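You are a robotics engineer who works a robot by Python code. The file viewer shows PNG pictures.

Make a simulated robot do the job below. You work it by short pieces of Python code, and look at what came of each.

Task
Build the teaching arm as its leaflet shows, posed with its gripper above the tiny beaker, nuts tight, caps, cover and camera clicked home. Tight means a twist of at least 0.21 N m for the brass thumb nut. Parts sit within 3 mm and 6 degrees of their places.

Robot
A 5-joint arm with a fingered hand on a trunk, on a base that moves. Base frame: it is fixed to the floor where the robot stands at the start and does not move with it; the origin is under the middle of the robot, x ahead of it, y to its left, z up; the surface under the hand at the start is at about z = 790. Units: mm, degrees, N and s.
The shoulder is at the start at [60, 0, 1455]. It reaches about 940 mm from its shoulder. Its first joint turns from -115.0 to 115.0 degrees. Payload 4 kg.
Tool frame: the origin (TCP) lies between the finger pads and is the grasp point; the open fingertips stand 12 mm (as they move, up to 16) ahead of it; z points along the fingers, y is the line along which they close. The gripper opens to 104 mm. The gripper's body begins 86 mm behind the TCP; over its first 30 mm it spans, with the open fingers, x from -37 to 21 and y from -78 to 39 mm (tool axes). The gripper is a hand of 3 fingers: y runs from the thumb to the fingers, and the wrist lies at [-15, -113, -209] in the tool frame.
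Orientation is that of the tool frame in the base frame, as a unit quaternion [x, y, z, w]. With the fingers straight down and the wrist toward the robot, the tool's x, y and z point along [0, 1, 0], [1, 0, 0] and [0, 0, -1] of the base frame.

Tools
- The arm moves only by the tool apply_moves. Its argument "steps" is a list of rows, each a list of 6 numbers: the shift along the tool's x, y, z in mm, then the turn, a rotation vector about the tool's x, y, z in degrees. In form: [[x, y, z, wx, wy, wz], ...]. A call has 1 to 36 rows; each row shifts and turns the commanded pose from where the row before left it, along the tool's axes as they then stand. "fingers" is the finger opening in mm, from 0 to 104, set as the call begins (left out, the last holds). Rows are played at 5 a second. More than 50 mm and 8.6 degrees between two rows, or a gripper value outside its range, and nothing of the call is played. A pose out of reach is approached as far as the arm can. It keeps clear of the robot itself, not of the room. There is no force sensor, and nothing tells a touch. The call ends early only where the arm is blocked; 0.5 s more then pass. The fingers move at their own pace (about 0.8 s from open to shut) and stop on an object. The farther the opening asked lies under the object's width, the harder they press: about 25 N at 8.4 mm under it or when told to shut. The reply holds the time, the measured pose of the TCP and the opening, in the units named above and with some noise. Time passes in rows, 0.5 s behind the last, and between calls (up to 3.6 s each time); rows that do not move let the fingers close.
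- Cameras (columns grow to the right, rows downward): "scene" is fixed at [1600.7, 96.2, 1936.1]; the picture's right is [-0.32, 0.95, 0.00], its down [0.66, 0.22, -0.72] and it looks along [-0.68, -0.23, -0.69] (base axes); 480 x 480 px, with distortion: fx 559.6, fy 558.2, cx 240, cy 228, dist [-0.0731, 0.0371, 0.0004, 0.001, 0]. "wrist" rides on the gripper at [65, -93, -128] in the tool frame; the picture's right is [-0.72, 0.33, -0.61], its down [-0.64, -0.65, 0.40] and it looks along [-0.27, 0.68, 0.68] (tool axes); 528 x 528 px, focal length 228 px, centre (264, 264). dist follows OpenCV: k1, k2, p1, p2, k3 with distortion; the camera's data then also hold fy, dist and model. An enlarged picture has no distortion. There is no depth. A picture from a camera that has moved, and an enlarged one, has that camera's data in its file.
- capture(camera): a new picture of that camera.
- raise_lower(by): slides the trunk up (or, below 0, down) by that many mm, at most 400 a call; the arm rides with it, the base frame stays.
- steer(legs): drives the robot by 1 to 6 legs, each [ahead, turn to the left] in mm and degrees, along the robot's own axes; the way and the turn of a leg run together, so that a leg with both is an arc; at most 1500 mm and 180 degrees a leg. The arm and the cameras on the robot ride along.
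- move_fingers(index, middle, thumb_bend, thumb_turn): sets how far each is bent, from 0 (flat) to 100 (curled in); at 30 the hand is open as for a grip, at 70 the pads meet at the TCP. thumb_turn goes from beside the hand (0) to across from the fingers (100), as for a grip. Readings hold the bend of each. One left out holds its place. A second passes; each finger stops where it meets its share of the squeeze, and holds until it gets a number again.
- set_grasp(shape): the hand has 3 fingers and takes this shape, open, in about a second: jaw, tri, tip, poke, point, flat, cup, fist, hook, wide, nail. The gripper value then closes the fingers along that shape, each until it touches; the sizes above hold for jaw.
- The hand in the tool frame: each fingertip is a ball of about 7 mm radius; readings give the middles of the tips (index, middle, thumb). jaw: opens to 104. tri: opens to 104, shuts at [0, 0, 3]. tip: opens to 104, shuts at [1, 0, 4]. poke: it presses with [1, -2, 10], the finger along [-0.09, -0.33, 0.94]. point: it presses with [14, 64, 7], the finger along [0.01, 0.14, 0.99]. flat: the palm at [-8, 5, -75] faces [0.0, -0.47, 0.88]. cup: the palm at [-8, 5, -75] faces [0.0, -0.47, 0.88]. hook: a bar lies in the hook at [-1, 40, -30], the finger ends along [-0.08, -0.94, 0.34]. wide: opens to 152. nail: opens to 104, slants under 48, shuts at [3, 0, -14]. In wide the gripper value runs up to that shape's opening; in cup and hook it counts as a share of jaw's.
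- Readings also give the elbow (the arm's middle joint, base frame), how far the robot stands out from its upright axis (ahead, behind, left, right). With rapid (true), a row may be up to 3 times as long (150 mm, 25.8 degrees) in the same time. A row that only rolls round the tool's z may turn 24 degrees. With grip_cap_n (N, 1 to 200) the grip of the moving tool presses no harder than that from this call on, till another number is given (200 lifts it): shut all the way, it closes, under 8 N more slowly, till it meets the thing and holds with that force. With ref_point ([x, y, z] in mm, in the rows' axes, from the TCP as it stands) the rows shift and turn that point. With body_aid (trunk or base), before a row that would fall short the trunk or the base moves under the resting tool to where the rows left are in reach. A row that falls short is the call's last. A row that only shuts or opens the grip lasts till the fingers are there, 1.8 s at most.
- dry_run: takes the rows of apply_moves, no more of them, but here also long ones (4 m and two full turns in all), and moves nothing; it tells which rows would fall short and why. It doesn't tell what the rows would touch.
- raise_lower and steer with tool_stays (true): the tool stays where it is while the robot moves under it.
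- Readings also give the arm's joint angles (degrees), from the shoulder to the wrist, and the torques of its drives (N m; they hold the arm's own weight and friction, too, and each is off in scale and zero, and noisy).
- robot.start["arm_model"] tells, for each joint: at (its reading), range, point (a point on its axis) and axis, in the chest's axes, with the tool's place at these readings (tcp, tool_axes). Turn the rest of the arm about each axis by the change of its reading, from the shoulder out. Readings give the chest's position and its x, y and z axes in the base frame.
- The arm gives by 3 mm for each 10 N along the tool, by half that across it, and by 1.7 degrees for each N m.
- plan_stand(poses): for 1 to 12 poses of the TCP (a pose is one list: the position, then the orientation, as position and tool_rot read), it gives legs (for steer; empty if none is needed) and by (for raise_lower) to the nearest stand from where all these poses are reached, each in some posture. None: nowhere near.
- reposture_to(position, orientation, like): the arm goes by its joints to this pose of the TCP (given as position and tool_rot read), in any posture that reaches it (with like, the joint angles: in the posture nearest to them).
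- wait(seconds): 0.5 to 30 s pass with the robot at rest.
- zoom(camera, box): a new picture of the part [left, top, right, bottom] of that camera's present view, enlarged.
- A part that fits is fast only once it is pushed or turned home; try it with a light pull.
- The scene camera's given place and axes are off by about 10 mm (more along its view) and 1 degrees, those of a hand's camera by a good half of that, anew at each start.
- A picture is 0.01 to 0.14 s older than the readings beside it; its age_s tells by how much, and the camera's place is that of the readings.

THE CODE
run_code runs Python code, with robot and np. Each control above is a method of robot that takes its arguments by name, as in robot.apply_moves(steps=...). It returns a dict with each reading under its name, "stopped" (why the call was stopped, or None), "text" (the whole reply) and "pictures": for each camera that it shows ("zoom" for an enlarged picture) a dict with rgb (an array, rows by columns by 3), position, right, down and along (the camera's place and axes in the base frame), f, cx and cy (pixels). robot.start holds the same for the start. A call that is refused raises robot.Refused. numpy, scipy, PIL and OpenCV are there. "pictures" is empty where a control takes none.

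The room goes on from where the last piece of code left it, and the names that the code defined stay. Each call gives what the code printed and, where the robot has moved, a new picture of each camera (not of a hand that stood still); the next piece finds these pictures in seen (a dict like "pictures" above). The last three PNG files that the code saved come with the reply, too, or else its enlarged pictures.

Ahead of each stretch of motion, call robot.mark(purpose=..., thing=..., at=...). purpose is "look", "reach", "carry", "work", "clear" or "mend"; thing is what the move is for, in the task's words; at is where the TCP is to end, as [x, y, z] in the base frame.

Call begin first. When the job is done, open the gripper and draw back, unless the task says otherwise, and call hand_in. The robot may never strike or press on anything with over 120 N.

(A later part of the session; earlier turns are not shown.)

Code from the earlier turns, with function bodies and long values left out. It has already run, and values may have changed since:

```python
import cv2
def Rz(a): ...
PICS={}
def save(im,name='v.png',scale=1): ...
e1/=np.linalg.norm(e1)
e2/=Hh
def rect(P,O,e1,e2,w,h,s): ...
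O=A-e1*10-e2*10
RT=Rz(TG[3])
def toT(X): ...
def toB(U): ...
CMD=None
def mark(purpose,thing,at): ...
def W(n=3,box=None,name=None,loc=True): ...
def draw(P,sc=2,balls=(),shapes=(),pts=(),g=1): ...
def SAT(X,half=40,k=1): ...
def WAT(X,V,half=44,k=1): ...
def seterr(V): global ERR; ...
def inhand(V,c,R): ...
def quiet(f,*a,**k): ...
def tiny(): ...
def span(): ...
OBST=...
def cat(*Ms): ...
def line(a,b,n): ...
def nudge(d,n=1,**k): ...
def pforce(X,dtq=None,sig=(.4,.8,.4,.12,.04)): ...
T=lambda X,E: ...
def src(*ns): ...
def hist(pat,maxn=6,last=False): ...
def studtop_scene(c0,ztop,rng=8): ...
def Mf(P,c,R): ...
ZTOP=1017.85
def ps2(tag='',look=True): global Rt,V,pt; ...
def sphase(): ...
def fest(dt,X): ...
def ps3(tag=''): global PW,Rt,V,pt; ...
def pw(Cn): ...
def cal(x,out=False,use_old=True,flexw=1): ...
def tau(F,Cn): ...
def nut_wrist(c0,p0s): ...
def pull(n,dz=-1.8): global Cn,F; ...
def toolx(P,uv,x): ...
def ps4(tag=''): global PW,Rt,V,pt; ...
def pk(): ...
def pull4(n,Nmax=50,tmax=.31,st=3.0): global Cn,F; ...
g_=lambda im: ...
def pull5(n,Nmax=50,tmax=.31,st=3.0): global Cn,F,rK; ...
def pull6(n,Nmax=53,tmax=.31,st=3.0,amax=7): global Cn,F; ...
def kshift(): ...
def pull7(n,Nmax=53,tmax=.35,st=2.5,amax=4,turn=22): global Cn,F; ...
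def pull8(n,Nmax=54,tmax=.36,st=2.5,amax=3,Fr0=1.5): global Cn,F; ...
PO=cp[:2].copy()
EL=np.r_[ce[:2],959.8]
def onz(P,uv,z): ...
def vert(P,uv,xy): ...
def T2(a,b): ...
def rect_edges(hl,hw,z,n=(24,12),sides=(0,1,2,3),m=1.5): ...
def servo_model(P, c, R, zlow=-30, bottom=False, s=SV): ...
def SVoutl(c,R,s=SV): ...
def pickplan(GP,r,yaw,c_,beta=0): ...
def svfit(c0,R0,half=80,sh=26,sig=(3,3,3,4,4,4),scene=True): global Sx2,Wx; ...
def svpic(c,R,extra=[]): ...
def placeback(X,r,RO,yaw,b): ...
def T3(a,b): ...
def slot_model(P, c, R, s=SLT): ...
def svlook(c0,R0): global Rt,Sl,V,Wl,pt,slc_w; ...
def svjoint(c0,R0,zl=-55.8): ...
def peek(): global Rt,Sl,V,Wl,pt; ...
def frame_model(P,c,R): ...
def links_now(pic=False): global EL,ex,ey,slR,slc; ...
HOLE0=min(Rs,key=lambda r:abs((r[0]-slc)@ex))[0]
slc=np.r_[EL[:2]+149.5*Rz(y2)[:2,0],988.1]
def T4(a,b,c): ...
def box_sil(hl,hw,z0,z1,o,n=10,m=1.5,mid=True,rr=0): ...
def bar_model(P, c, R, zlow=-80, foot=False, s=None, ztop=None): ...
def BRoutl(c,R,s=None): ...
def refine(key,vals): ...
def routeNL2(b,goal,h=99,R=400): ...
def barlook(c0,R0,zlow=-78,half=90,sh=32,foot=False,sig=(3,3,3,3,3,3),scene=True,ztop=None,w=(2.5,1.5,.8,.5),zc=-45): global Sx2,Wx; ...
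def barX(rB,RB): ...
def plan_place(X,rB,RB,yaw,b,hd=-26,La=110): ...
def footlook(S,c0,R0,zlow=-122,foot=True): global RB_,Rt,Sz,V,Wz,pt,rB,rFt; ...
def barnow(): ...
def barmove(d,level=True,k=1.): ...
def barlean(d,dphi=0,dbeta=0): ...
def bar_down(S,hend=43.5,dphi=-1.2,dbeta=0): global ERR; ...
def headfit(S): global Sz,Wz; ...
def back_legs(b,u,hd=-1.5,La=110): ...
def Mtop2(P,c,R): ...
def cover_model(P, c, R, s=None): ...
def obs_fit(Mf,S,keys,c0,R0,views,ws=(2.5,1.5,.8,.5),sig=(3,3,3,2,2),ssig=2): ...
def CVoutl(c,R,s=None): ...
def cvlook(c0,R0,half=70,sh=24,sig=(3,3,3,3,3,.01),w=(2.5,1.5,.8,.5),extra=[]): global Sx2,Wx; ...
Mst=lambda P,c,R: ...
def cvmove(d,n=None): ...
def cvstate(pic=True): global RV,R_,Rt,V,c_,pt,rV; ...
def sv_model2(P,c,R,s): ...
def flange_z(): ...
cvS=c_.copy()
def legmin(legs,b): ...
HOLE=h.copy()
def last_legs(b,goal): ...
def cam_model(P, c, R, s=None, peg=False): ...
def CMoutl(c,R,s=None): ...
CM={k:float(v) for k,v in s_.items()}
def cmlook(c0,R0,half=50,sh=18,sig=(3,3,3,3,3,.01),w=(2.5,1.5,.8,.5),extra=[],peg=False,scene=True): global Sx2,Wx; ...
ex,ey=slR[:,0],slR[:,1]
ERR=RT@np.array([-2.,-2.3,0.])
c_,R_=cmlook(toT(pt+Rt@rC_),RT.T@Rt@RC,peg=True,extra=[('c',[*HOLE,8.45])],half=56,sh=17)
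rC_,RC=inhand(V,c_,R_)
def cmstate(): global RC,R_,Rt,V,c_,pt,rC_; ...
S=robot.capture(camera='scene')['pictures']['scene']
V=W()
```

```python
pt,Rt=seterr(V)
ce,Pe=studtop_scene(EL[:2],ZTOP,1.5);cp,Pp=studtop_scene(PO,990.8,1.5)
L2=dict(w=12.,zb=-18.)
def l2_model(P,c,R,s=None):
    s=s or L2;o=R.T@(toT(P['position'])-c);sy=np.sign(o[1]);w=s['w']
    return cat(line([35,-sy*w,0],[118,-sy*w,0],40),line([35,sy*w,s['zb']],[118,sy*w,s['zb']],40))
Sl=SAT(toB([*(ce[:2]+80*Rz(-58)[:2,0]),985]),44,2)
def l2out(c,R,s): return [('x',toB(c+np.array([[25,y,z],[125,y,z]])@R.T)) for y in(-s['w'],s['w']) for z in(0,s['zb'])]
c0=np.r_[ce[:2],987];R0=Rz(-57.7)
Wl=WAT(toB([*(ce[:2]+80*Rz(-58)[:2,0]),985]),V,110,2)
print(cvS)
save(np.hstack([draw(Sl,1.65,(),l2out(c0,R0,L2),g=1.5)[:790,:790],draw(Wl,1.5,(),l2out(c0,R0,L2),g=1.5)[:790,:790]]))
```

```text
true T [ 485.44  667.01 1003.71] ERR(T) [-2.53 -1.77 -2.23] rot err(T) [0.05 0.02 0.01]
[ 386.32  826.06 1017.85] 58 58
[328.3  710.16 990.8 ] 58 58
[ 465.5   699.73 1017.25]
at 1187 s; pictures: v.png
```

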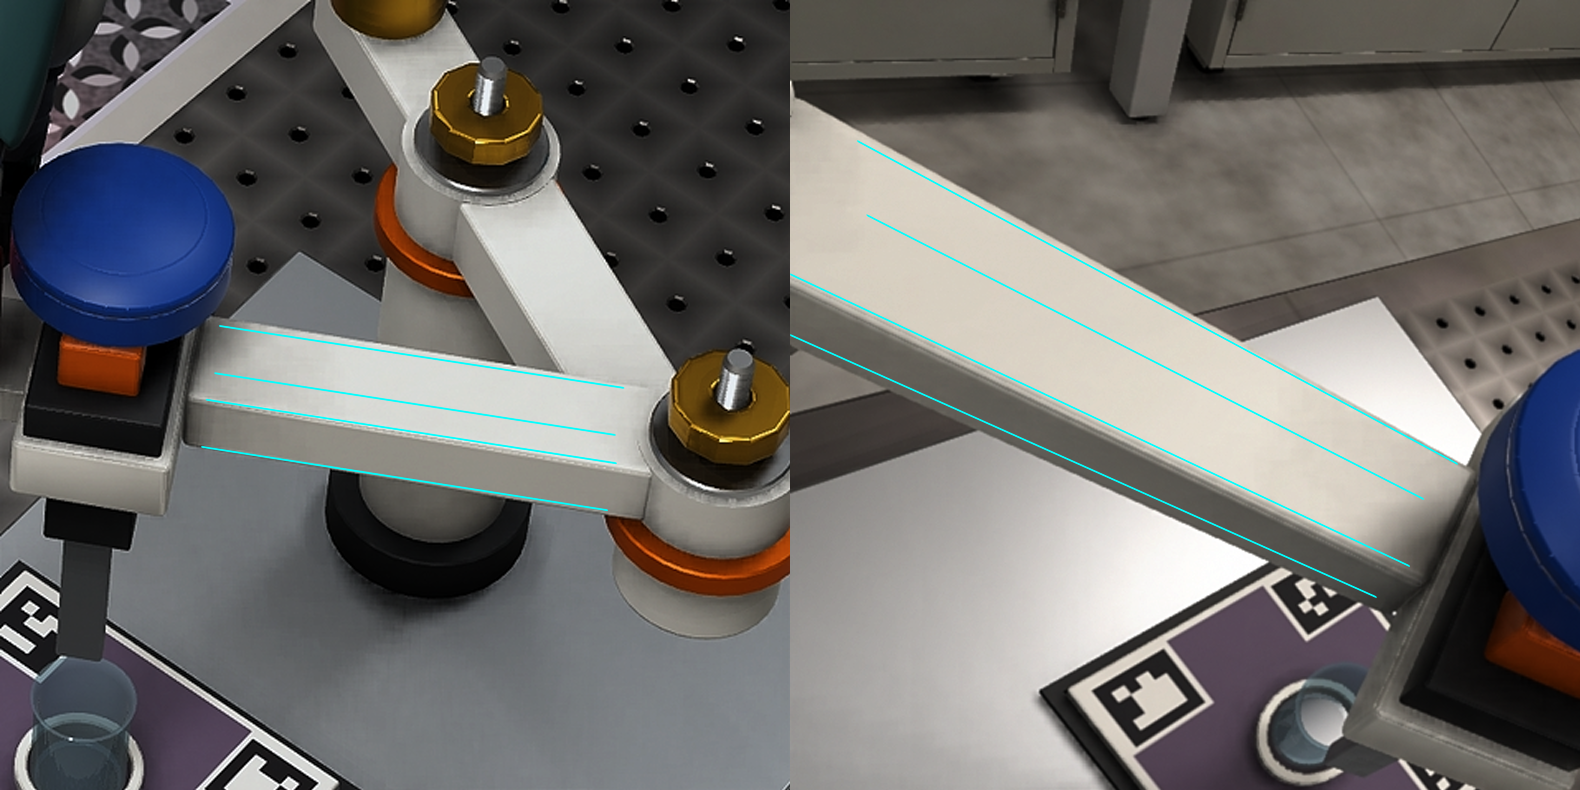

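```python
cvN=np.r_[cvS]
def arm_now(cam=True):
    global V,pt,Rt,ce,cvN,cvRN,c_,R_,rC_,RC,EL
    V=quiet(W);pt,Rt=quiet(seterr,V)
    ce,Pe=quiet(studtop_scene,ce[:2],ZTOP,1.5);EL=np.r_[ce[:2],959.8]
    cvN,cvRN=quiet(cvlook,cvN,np.eye(3),sig=(3,3,2,2,2,.01),w=(3,1.5,.8,.5))
    ang=lambda d:np.degrees(np.arctan2(d[1],d[0]))
    print('elbow',ce[:2].round(2),'link1 %.2f'%ang(ce[:2]-PO),'| cover',cvN.round(2),'tilt',np.degrees(cvRN[:2,2]).round(1),'link2 %.2f len %.1f'%(ang((cvN-ce)[:2]),np.linalg.norm((cvN-ce)[:2])))
    if cam:
        c_,R_=quiet(cmlook,toT(pt+Rt@rC_),RT.T@Rt@RC,half=56,sh=17,sig=(2,2,1,2,2,.01),w=(1.5,.8,.5));rC_,RC=inhand(V,c_,R_)
        F=pforce(c_+[0,0,22])[0]
        print('camera',c_.round(2),'tilt',np.degrees(R_[:2,2]).round(1),'link2 %.2f'%ang((c_-ce)[:2]),'in hand',rC_.round(1),'F',F.round(1),'ERR',(ERR@RT).round(1),'span %.1f'%span())
arm_now()
mark('work','gripper above the tiny beaker',CMD[0]+ERR+RT@[3,0.3,-.5])
nudge([3.5,1.2,-2.2],3)
arm_now()
```

```text
elbow [386.33 826.06] link1 63.40 | cover [ 465.33  699.27 1017.05] tilt [0.  0.7] link2 -58.07 len 149.4
camera [487.6  664.06 979.45] tilt [-3.1 -3.2] link2 -57.99 in hand [-3.7  0.5 24.3] F [ 0.6 -0.5  4.3] ERR [-2.5 -1.8 -2.2] span 29.2
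elbow [386.29 826.11] link1 63.43 | cover [ 466.6   700.05 1016.8 ] tilt [0.2 0.6] link2 -57.50 len 149.5
camera [489.97 665.44 979.88] tilt [-4.5 -3.6] link2 -57.17 in hand [-4.1  0.5 23.4] F [4.7 1.  1.4] ERR [-3.8 -1.2 -0.4] span 29.2
at 1188 s; pictures: scene, wrist, v.png
```

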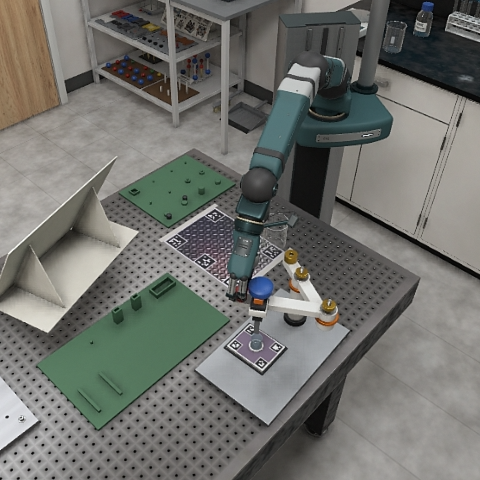

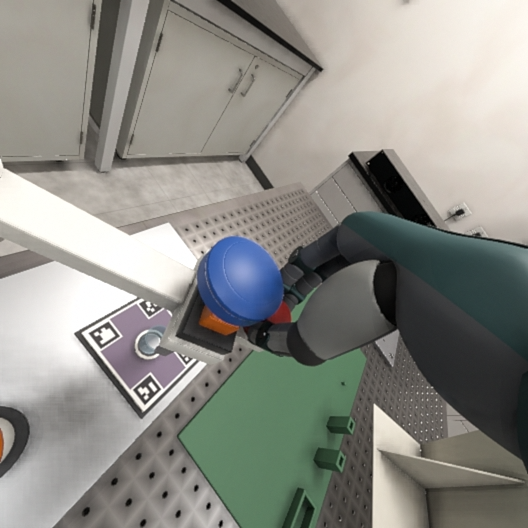

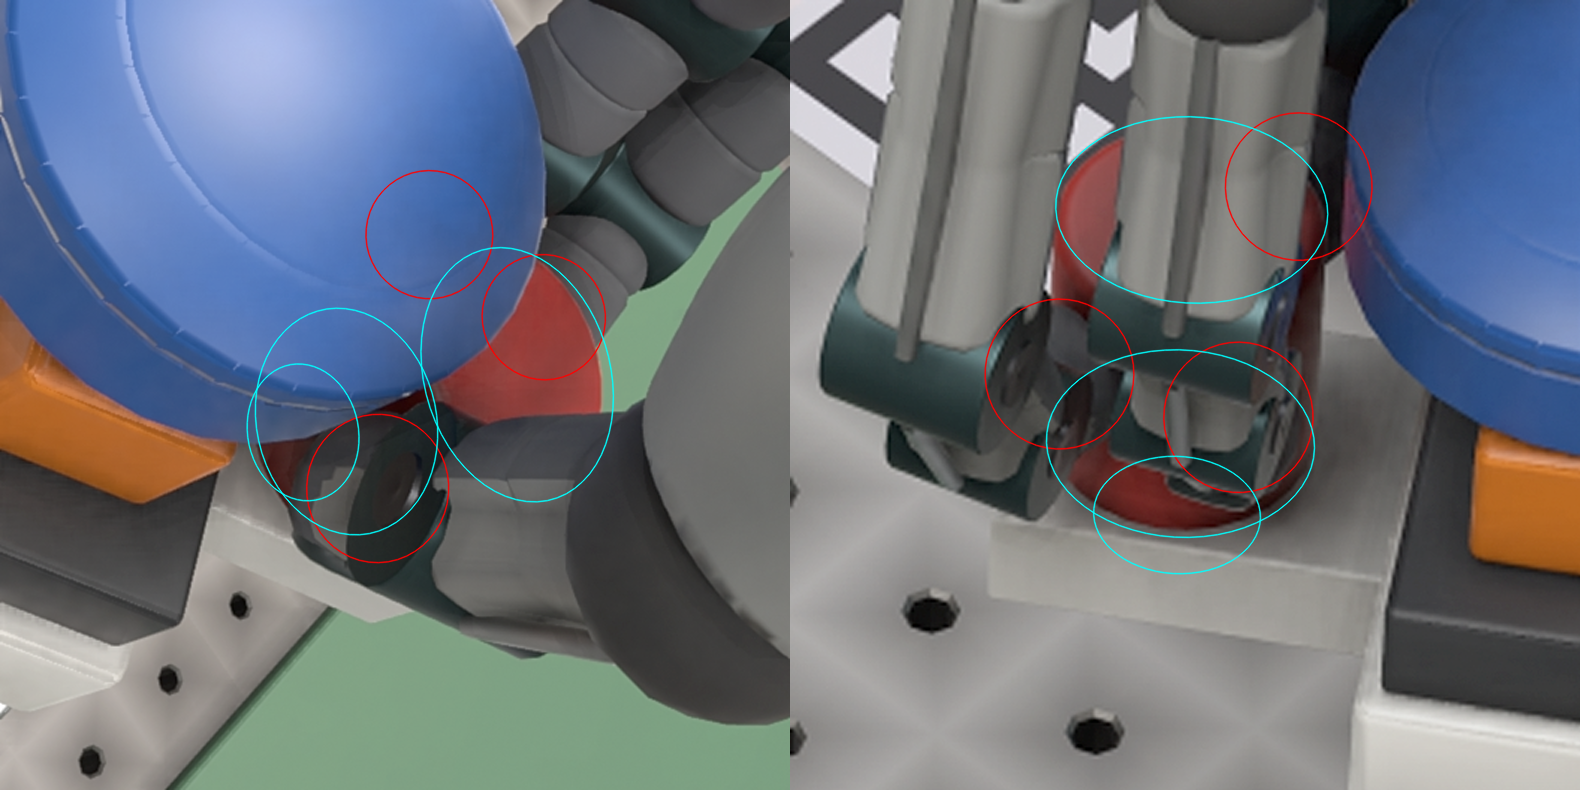

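```python
nudge([4.4,1.4,-.4],3)
RC=Rt.T@RT@np.eye(3)
arm_now()
```

```text
elbow [386.15 826.18] link1 63.50 | cover [ 468.53  701.42 1016.64] tilt [0.1 0.8] link2 -56.57 len 149.5
camera [493.27 667.86 980.87] tilt [-4.9 -3.7] link2 -55.92 in hand [-3.5  1.  22.3] F [ 7.7 -0.1  0.6] ERR [-5.1 -0.9 -0.2] span 29.2
at 1188 s; pictures: scene, wrist, v.png
```

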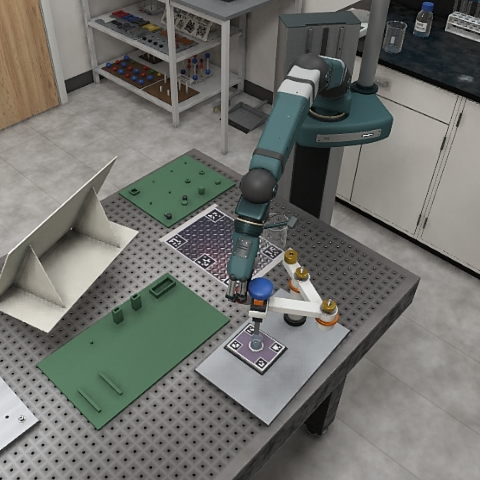

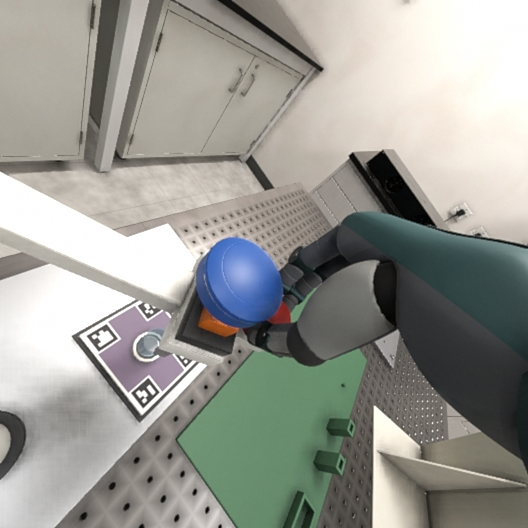

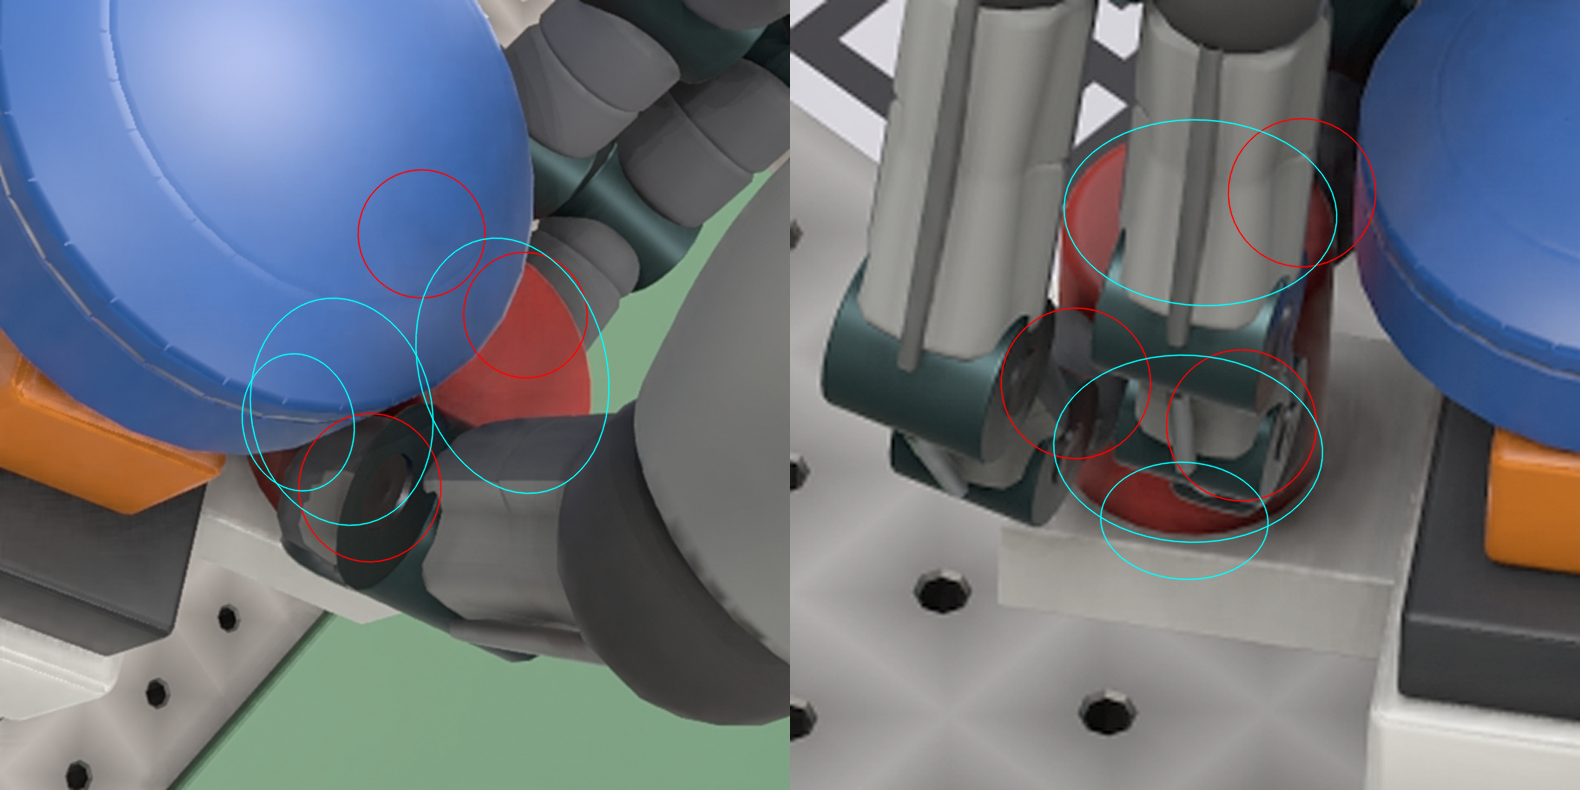

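```python
def st():
    arm_now(False);print('   F',pforce(np.r_[cvN[:2]-41.2*ey[:2],1002])[0].round(1),'ERR',(ERR@RT).round(1),'TCP',toT(pt).round(1),'span %.1f'%span())
nudge([2.2,1.0,0],2);st()
nudge([-4.5,-4.5,0],3);st()
```

```text
elbow [386.16 826.19] link1 63.49 | cover [ 470.21  702.06 1016.85] tilt [-0.1  0.4] link2 -55.90 len 149.9
   F [ 6.5 -0.4  0.9] ERR [-5.3 -0.6 -0. ] TCP [ 492.7  671.8 1003.3] span 29.2
elbow [386.73 825.84] link1 63.20 | cover [ 470.3   701.84 1016.66] tilt [0.3 0.7] link2 -56.02 len 149.5
   F [-0.8 -6.  -0.4] ERR [-2.2  1.6  0.1] TCP [ 491.3  669.4 1003.4] span 29.4
at 1190 s; pictures: scene, wrist, v.png
```

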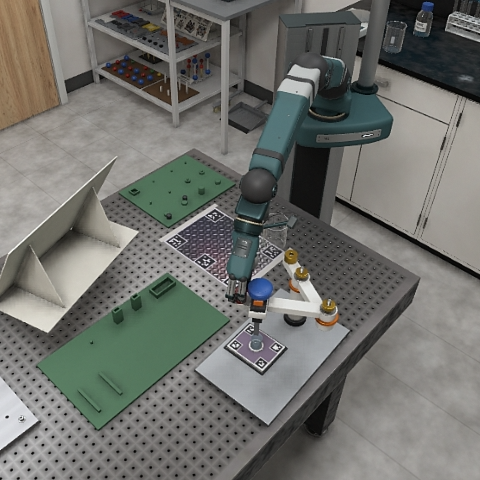

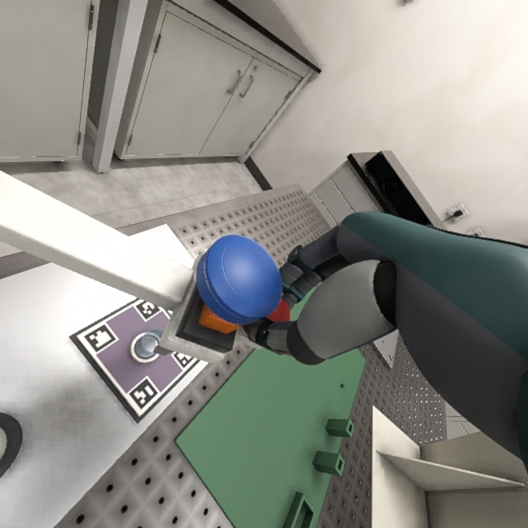

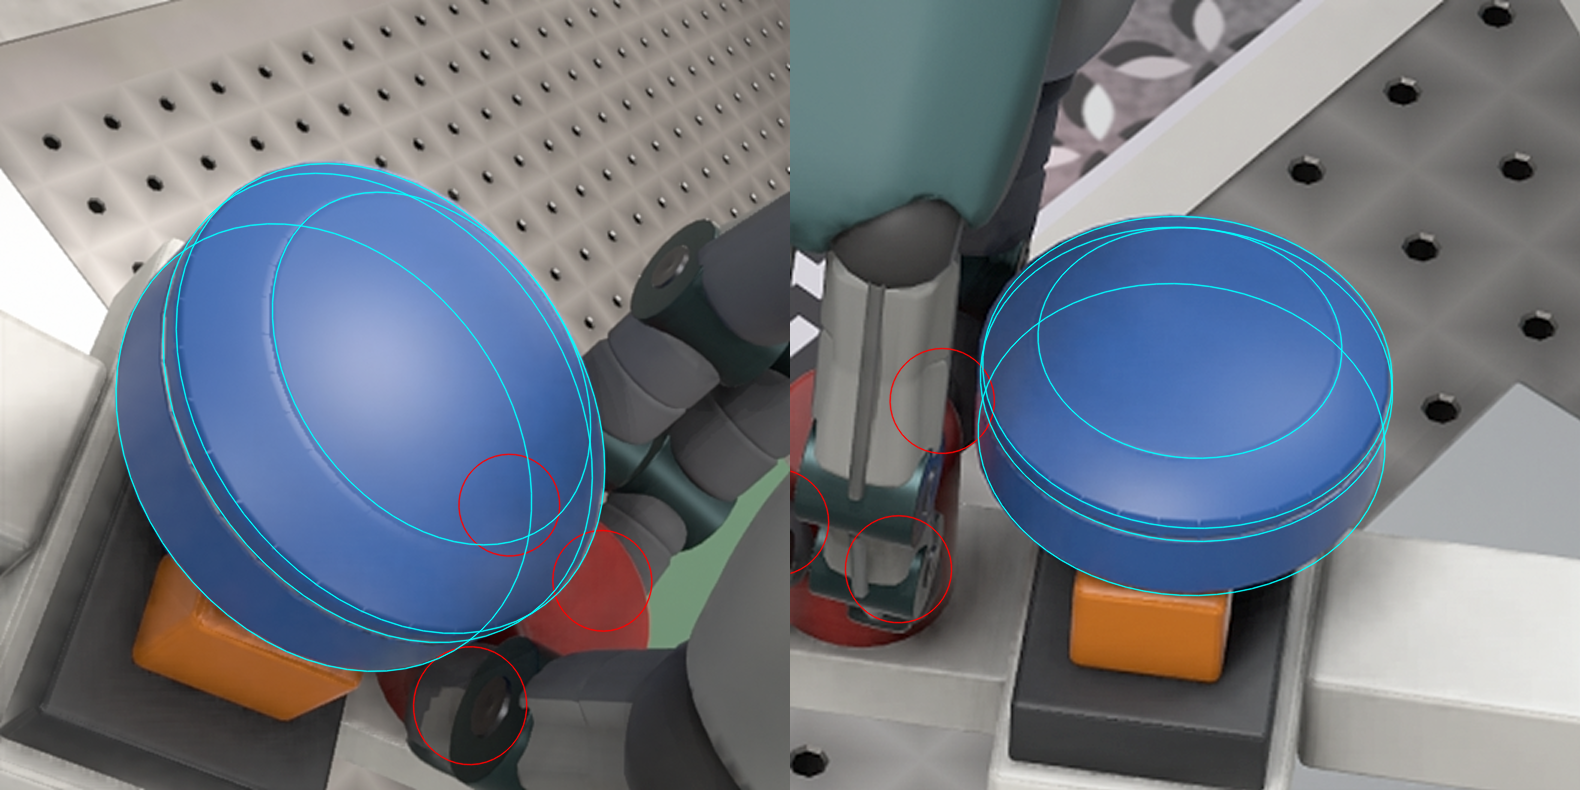

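```python
nudge([-3.4,-.5,0],3);st()
```

```text
elbow [387.74 825.28] link1 62.69 | cover [ 468.58  699.5  1016.87] tilt [0.3 0.4] link2 -57.27 len 149.5
   F [-3.7 -3.9  1.4] ERR [-1.8 -0.5 -0. ] TCP [ 488.4  666.9 1003.3] span 28.2
at 1191 s; pictures: scene, wrist, v.png
```

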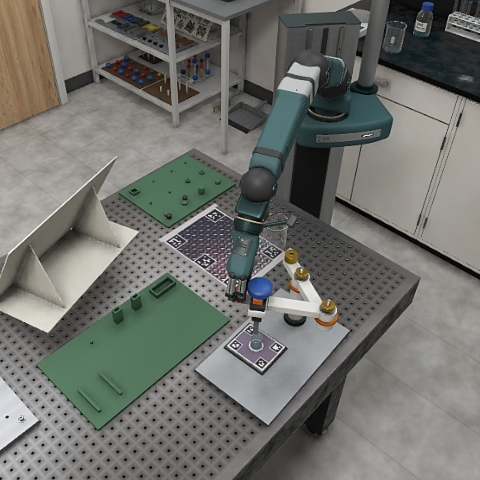

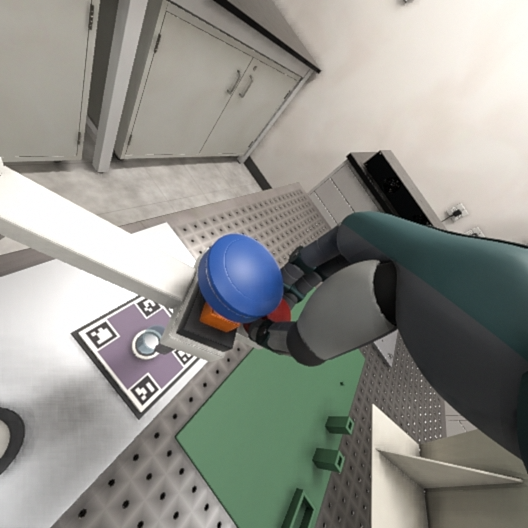

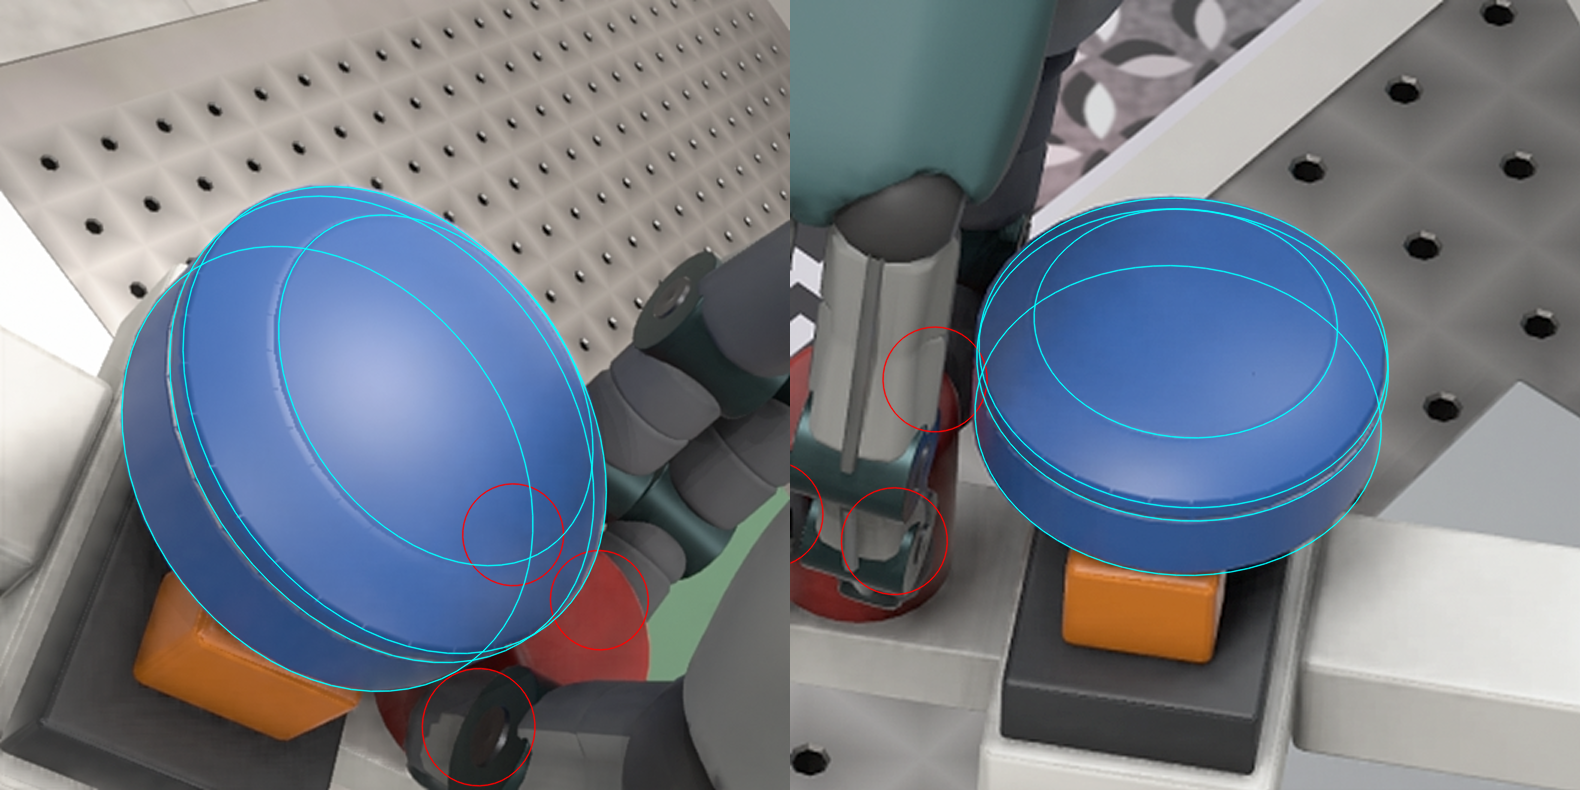

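```python
mark('work','camera',CMD[0]+ERR+RT@[0,0,1])
HOLE=np.r_[ce[:2]+191.3*Rz(-57.27)[:2,0],980.2]
Pa=SAT(toB(HOLE+[0,0,3]),11,2)
nudge([.9,1.0,3.0],2);st()
Pb=SAT(toB(HOLE+[0,0,3]),11,2)
save(np.hstack([draw(Pa,1.6,g=.7),draw(Pb,1.6,g=.7)]),'v.png')
```

```text
elbow [387.98 825.18] link1 62.58 | cover [ 468.06  698.87 1016.92] tilt [0.1 0.8] link2 -57.63 len 149.6
   F [-0.5 -2.   4.8] ERR [-2.9 -1.5 -2.8] TCP [ 488.1  666.8 1003.6] span 28.4
at 1191 s; pictures: scene, wrist, v.png
```

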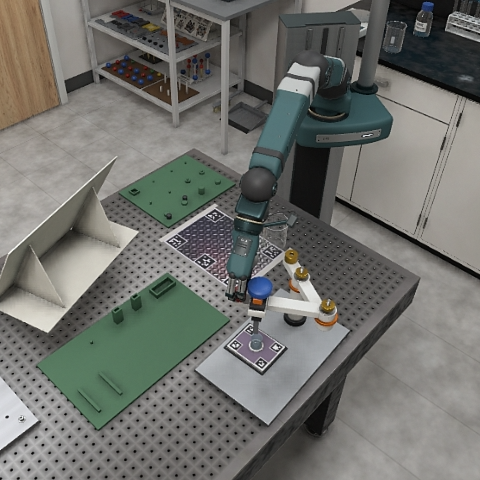

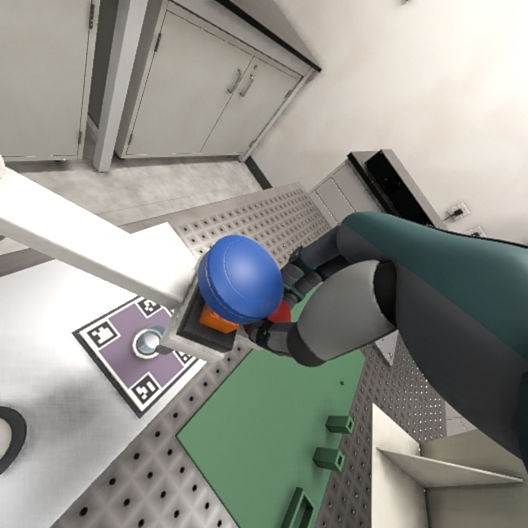

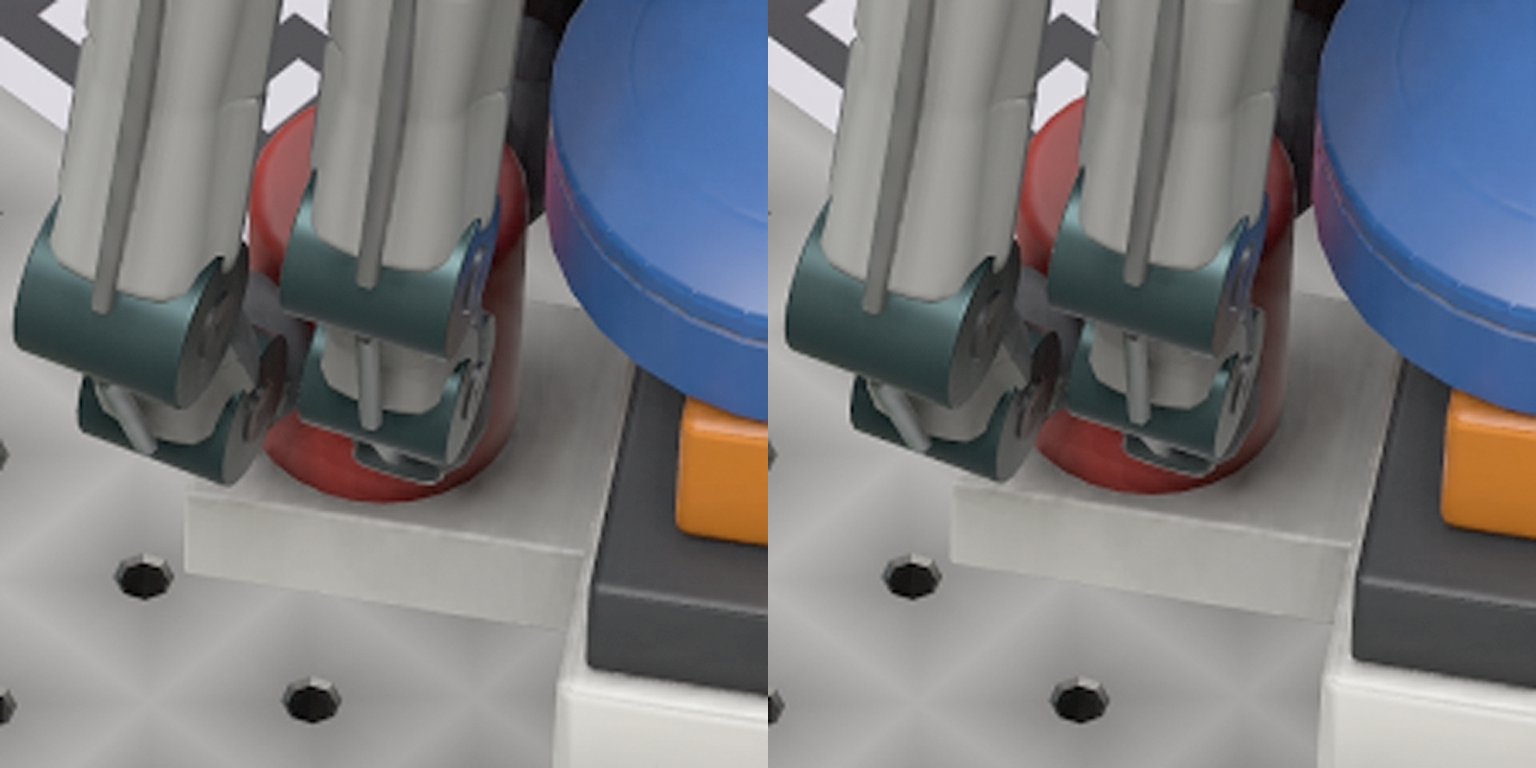

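```python
nudge([1.2,2.2,-2.8],3);st()
```

```text
elbow [387.97 825.19] link1 62.58 | cover [ 468.51  699.2  1016.9 ] tilt [0.2 0.7] link2 -57.41 len 149.5
   F [ 1.2 -0.6  1.5] ERR [-3.  -2.9 -0.2] TCP [ 489.3  667.7 1003.4] span 28.4
at 1192 s; pictures: scene, wrist, v.png
```

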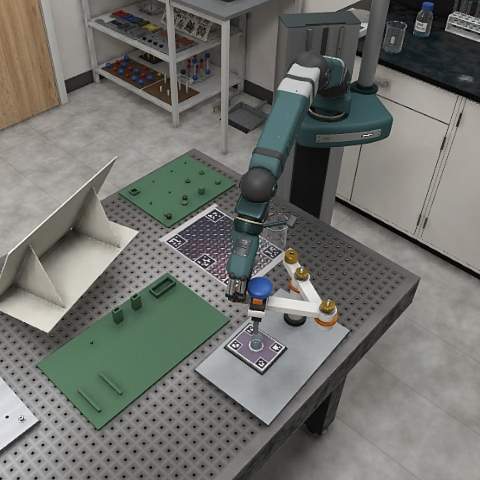

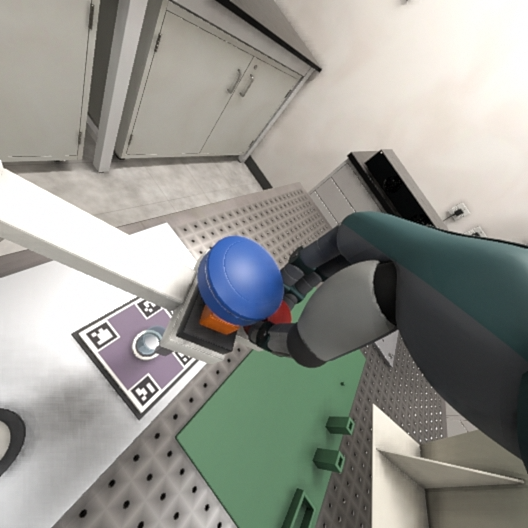

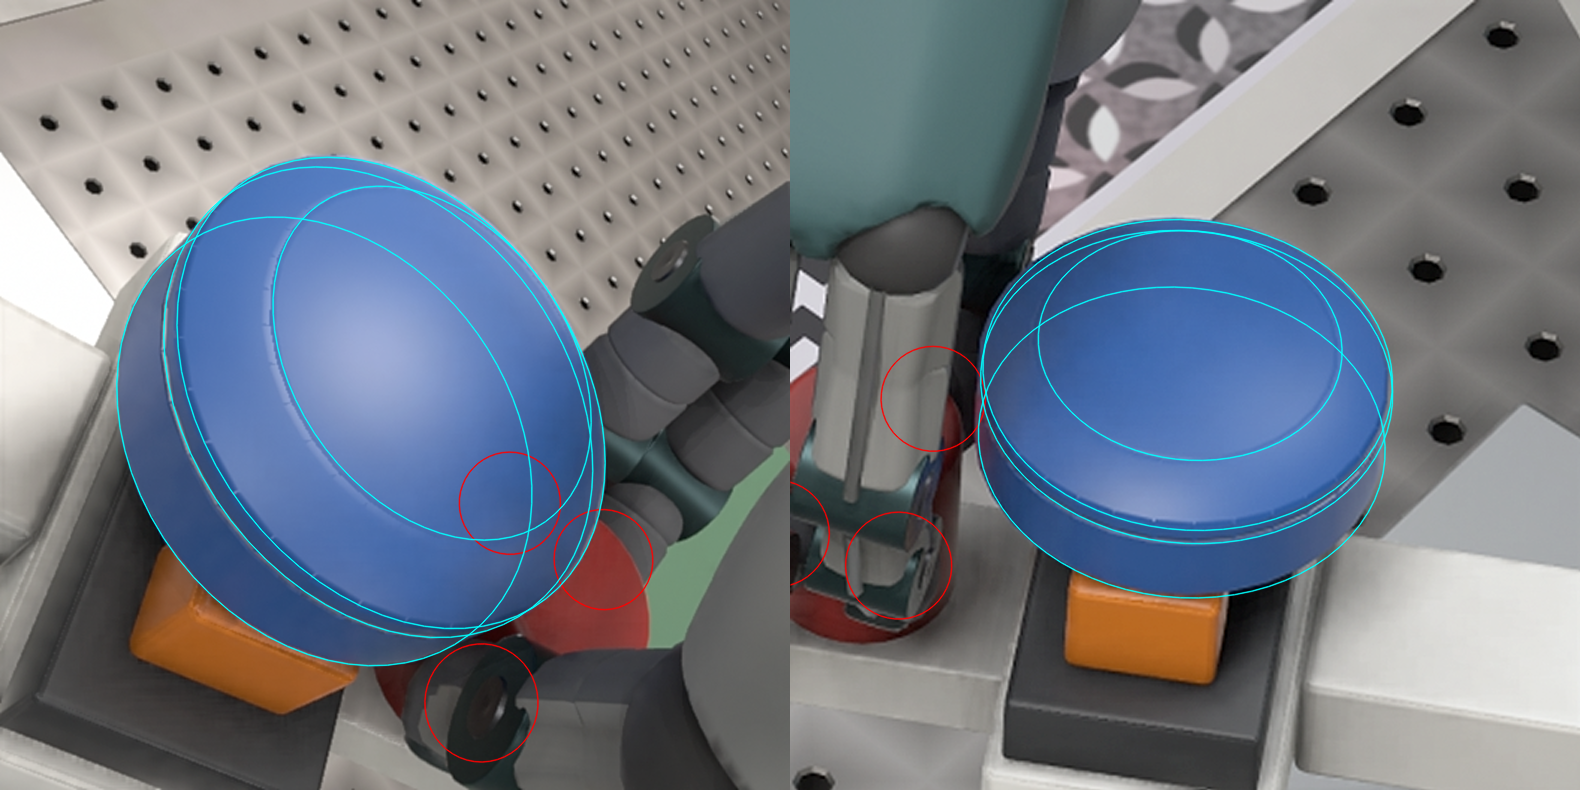

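```python
Sa=SAT(toB([197,165,806]),12,3);Sb=SAT(toB([285,184,806]),12,3)
save(np.hstack([draw(Sa,1.65,(),[('c',[193.3,160.8,812.3,8]),('c',[207,173,804,9.5])],g=.6)[:790,:790],draw(Sb,1.65,(),[('c',[287.3,190,812.3,8]),('c',[281,173,804,9.5])],g=.6)[:790,:790]]),'a.png')
im=rect(PICS['w2L'],O,e1,e2,420,300,10);save(im[1990:2700,1800:2650],'b.png',1.5)
hist('cap[AB]|CAP',12)
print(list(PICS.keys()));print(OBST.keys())
```

```text
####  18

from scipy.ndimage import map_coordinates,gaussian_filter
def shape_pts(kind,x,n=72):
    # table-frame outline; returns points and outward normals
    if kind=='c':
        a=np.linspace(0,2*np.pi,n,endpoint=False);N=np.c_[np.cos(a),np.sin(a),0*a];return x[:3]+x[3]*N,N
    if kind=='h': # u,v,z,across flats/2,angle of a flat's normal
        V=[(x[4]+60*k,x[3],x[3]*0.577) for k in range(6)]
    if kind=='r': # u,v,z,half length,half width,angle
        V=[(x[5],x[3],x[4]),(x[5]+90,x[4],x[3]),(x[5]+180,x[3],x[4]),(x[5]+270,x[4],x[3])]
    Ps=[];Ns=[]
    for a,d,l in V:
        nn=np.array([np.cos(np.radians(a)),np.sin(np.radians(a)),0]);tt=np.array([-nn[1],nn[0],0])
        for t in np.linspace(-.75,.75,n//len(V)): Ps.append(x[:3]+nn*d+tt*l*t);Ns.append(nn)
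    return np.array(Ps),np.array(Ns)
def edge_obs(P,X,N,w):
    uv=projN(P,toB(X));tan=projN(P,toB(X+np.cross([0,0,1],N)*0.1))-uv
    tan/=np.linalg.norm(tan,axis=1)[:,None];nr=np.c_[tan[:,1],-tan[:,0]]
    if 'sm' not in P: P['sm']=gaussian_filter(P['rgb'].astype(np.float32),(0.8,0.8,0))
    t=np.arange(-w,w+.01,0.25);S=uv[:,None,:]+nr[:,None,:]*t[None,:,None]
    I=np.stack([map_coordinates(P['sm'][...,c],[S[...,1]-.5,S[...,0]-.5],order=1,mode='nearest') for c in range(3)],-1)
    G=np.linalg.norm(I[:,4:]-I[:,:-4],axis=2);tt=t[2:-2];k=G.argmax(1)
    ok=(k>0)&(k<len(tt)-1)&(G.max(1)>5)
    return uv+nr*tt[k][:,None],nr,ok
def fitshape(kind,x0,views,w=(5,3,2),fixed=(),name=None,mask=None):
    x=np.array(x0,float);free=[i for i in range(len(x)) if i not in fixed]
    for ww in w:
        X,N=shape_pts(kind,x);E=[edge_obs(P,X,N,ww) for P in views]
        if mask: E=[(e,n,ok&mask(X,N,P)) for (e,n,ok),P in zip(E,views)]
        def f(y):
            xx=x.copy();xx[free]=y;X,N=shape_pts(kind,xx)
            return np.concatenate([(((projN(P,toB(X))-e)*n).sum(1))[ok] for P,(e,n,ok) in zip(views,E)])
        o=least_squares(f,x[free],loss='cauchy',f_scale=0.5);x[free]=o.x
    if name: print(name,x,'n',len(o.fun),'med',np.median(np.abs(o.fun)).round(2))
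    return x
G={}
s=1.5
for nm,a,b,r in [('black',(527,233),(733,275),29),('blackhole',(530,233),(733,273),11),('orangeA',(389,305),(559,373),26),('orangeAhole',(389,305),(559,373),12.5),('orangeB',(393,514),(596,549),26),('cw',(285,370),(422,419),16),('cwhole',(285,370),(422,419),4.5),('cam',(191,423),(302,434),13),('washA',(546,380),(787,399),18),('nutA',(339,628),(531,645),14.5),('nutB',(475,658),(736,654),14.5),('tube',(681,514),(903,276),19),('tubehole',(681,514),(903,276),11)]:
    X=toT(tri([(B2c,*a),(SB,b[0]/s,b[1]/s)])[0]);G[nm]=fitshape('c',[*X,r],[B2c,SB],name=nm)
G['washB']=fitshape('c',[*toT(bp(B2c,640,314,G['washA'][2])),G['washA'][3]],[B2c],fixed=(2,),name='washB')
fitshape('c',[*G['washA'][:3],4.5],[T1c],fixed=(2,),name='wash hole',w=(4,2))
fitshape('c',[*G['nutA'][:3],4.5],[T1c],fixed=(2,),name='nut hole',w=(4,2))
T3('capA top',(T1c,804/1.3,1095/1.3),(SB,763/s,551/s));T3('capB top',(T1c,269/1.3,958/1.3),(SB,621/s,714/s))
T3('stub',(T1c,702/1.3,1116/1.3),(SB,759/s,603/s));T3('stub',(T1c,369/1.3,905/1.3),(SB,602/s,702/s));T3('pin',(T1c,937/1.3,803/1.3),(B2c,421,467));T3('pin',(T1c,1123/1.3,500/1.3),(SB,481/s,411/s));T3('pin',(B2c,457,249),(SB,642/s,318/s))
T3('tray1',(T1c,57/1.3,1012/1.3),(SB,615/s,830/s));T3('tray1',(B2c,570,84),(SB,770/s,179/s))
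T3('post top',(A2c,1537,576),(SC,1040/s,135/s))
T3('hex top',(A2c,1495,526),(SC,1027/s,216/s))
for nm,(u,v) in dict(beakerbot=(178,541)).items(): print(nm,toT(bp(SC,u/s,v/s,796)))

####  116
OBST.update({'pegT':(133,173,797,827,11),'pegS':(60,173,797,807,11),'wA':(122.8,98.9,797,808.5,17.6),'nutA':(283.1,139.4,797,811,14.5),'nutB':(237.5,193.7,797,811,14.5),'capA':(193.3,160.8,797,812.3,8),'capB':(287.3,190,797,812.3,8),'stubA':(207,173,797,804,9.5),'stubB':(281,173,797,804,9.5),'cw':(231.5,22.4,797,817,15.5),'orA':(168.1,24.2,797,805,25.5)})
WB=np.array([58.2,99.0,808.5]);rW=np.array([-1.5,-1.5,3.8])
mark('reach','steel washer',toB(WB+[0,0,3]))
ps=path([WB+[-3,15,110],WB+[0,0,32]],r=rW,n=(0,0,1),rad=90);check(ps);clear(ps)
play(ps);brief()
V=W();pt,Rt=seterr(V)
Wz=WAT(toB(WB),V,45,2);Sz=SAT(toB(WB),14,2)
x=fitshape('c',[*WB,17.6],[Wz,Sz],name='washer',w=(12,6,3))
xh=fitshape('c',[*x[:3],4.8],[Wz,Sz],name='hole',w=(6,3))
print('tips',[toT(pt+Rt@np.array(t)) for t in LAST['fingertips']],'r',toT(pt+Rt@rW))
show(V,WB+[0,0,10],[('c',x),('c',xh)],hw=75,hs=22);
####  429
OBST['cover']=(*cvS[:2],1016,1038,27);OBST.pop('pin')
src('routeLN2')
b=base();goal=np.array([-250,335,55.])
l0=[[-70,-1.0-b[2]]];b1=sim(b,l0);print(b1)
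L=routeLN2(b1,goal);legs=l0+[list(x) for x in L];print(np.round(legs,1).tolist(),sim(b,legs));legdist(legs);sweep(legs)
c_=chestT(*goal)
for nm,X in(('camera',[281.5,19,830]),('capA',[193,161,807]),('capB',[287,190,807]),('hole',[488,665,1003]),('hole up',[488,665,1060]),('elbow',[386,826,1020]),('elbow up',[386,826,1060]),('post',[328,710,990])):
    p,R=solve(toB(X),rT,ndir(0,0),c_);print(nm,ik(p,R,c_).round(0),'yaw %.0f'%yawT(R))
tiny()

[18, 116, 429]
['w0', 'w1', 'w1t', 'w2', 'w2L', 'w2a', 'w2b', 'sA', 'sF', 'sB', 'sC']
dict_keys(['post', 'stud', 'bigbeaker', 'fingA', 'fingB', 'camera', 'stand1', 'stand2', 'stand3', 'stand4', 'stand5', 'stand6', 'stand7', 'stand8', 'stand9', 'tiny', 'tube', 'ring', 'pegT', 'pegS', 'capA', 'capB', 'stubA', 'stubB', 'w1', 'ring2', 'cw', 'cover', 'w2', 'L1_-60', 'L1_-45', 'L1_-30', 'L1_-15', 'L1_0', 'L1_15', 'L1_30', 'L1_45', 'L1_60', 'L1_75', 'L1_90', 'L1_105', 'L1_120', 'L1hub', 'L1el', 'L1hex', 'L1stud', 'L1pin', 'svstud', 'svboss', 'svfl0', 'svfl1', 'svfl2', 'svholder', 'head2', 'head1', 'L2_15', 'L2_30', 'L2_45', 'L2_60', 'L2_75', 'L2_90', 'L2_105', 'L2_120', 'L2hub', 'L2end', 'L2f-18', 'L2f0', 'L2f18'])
at 1192 s; pictures: a.png, b.png
```

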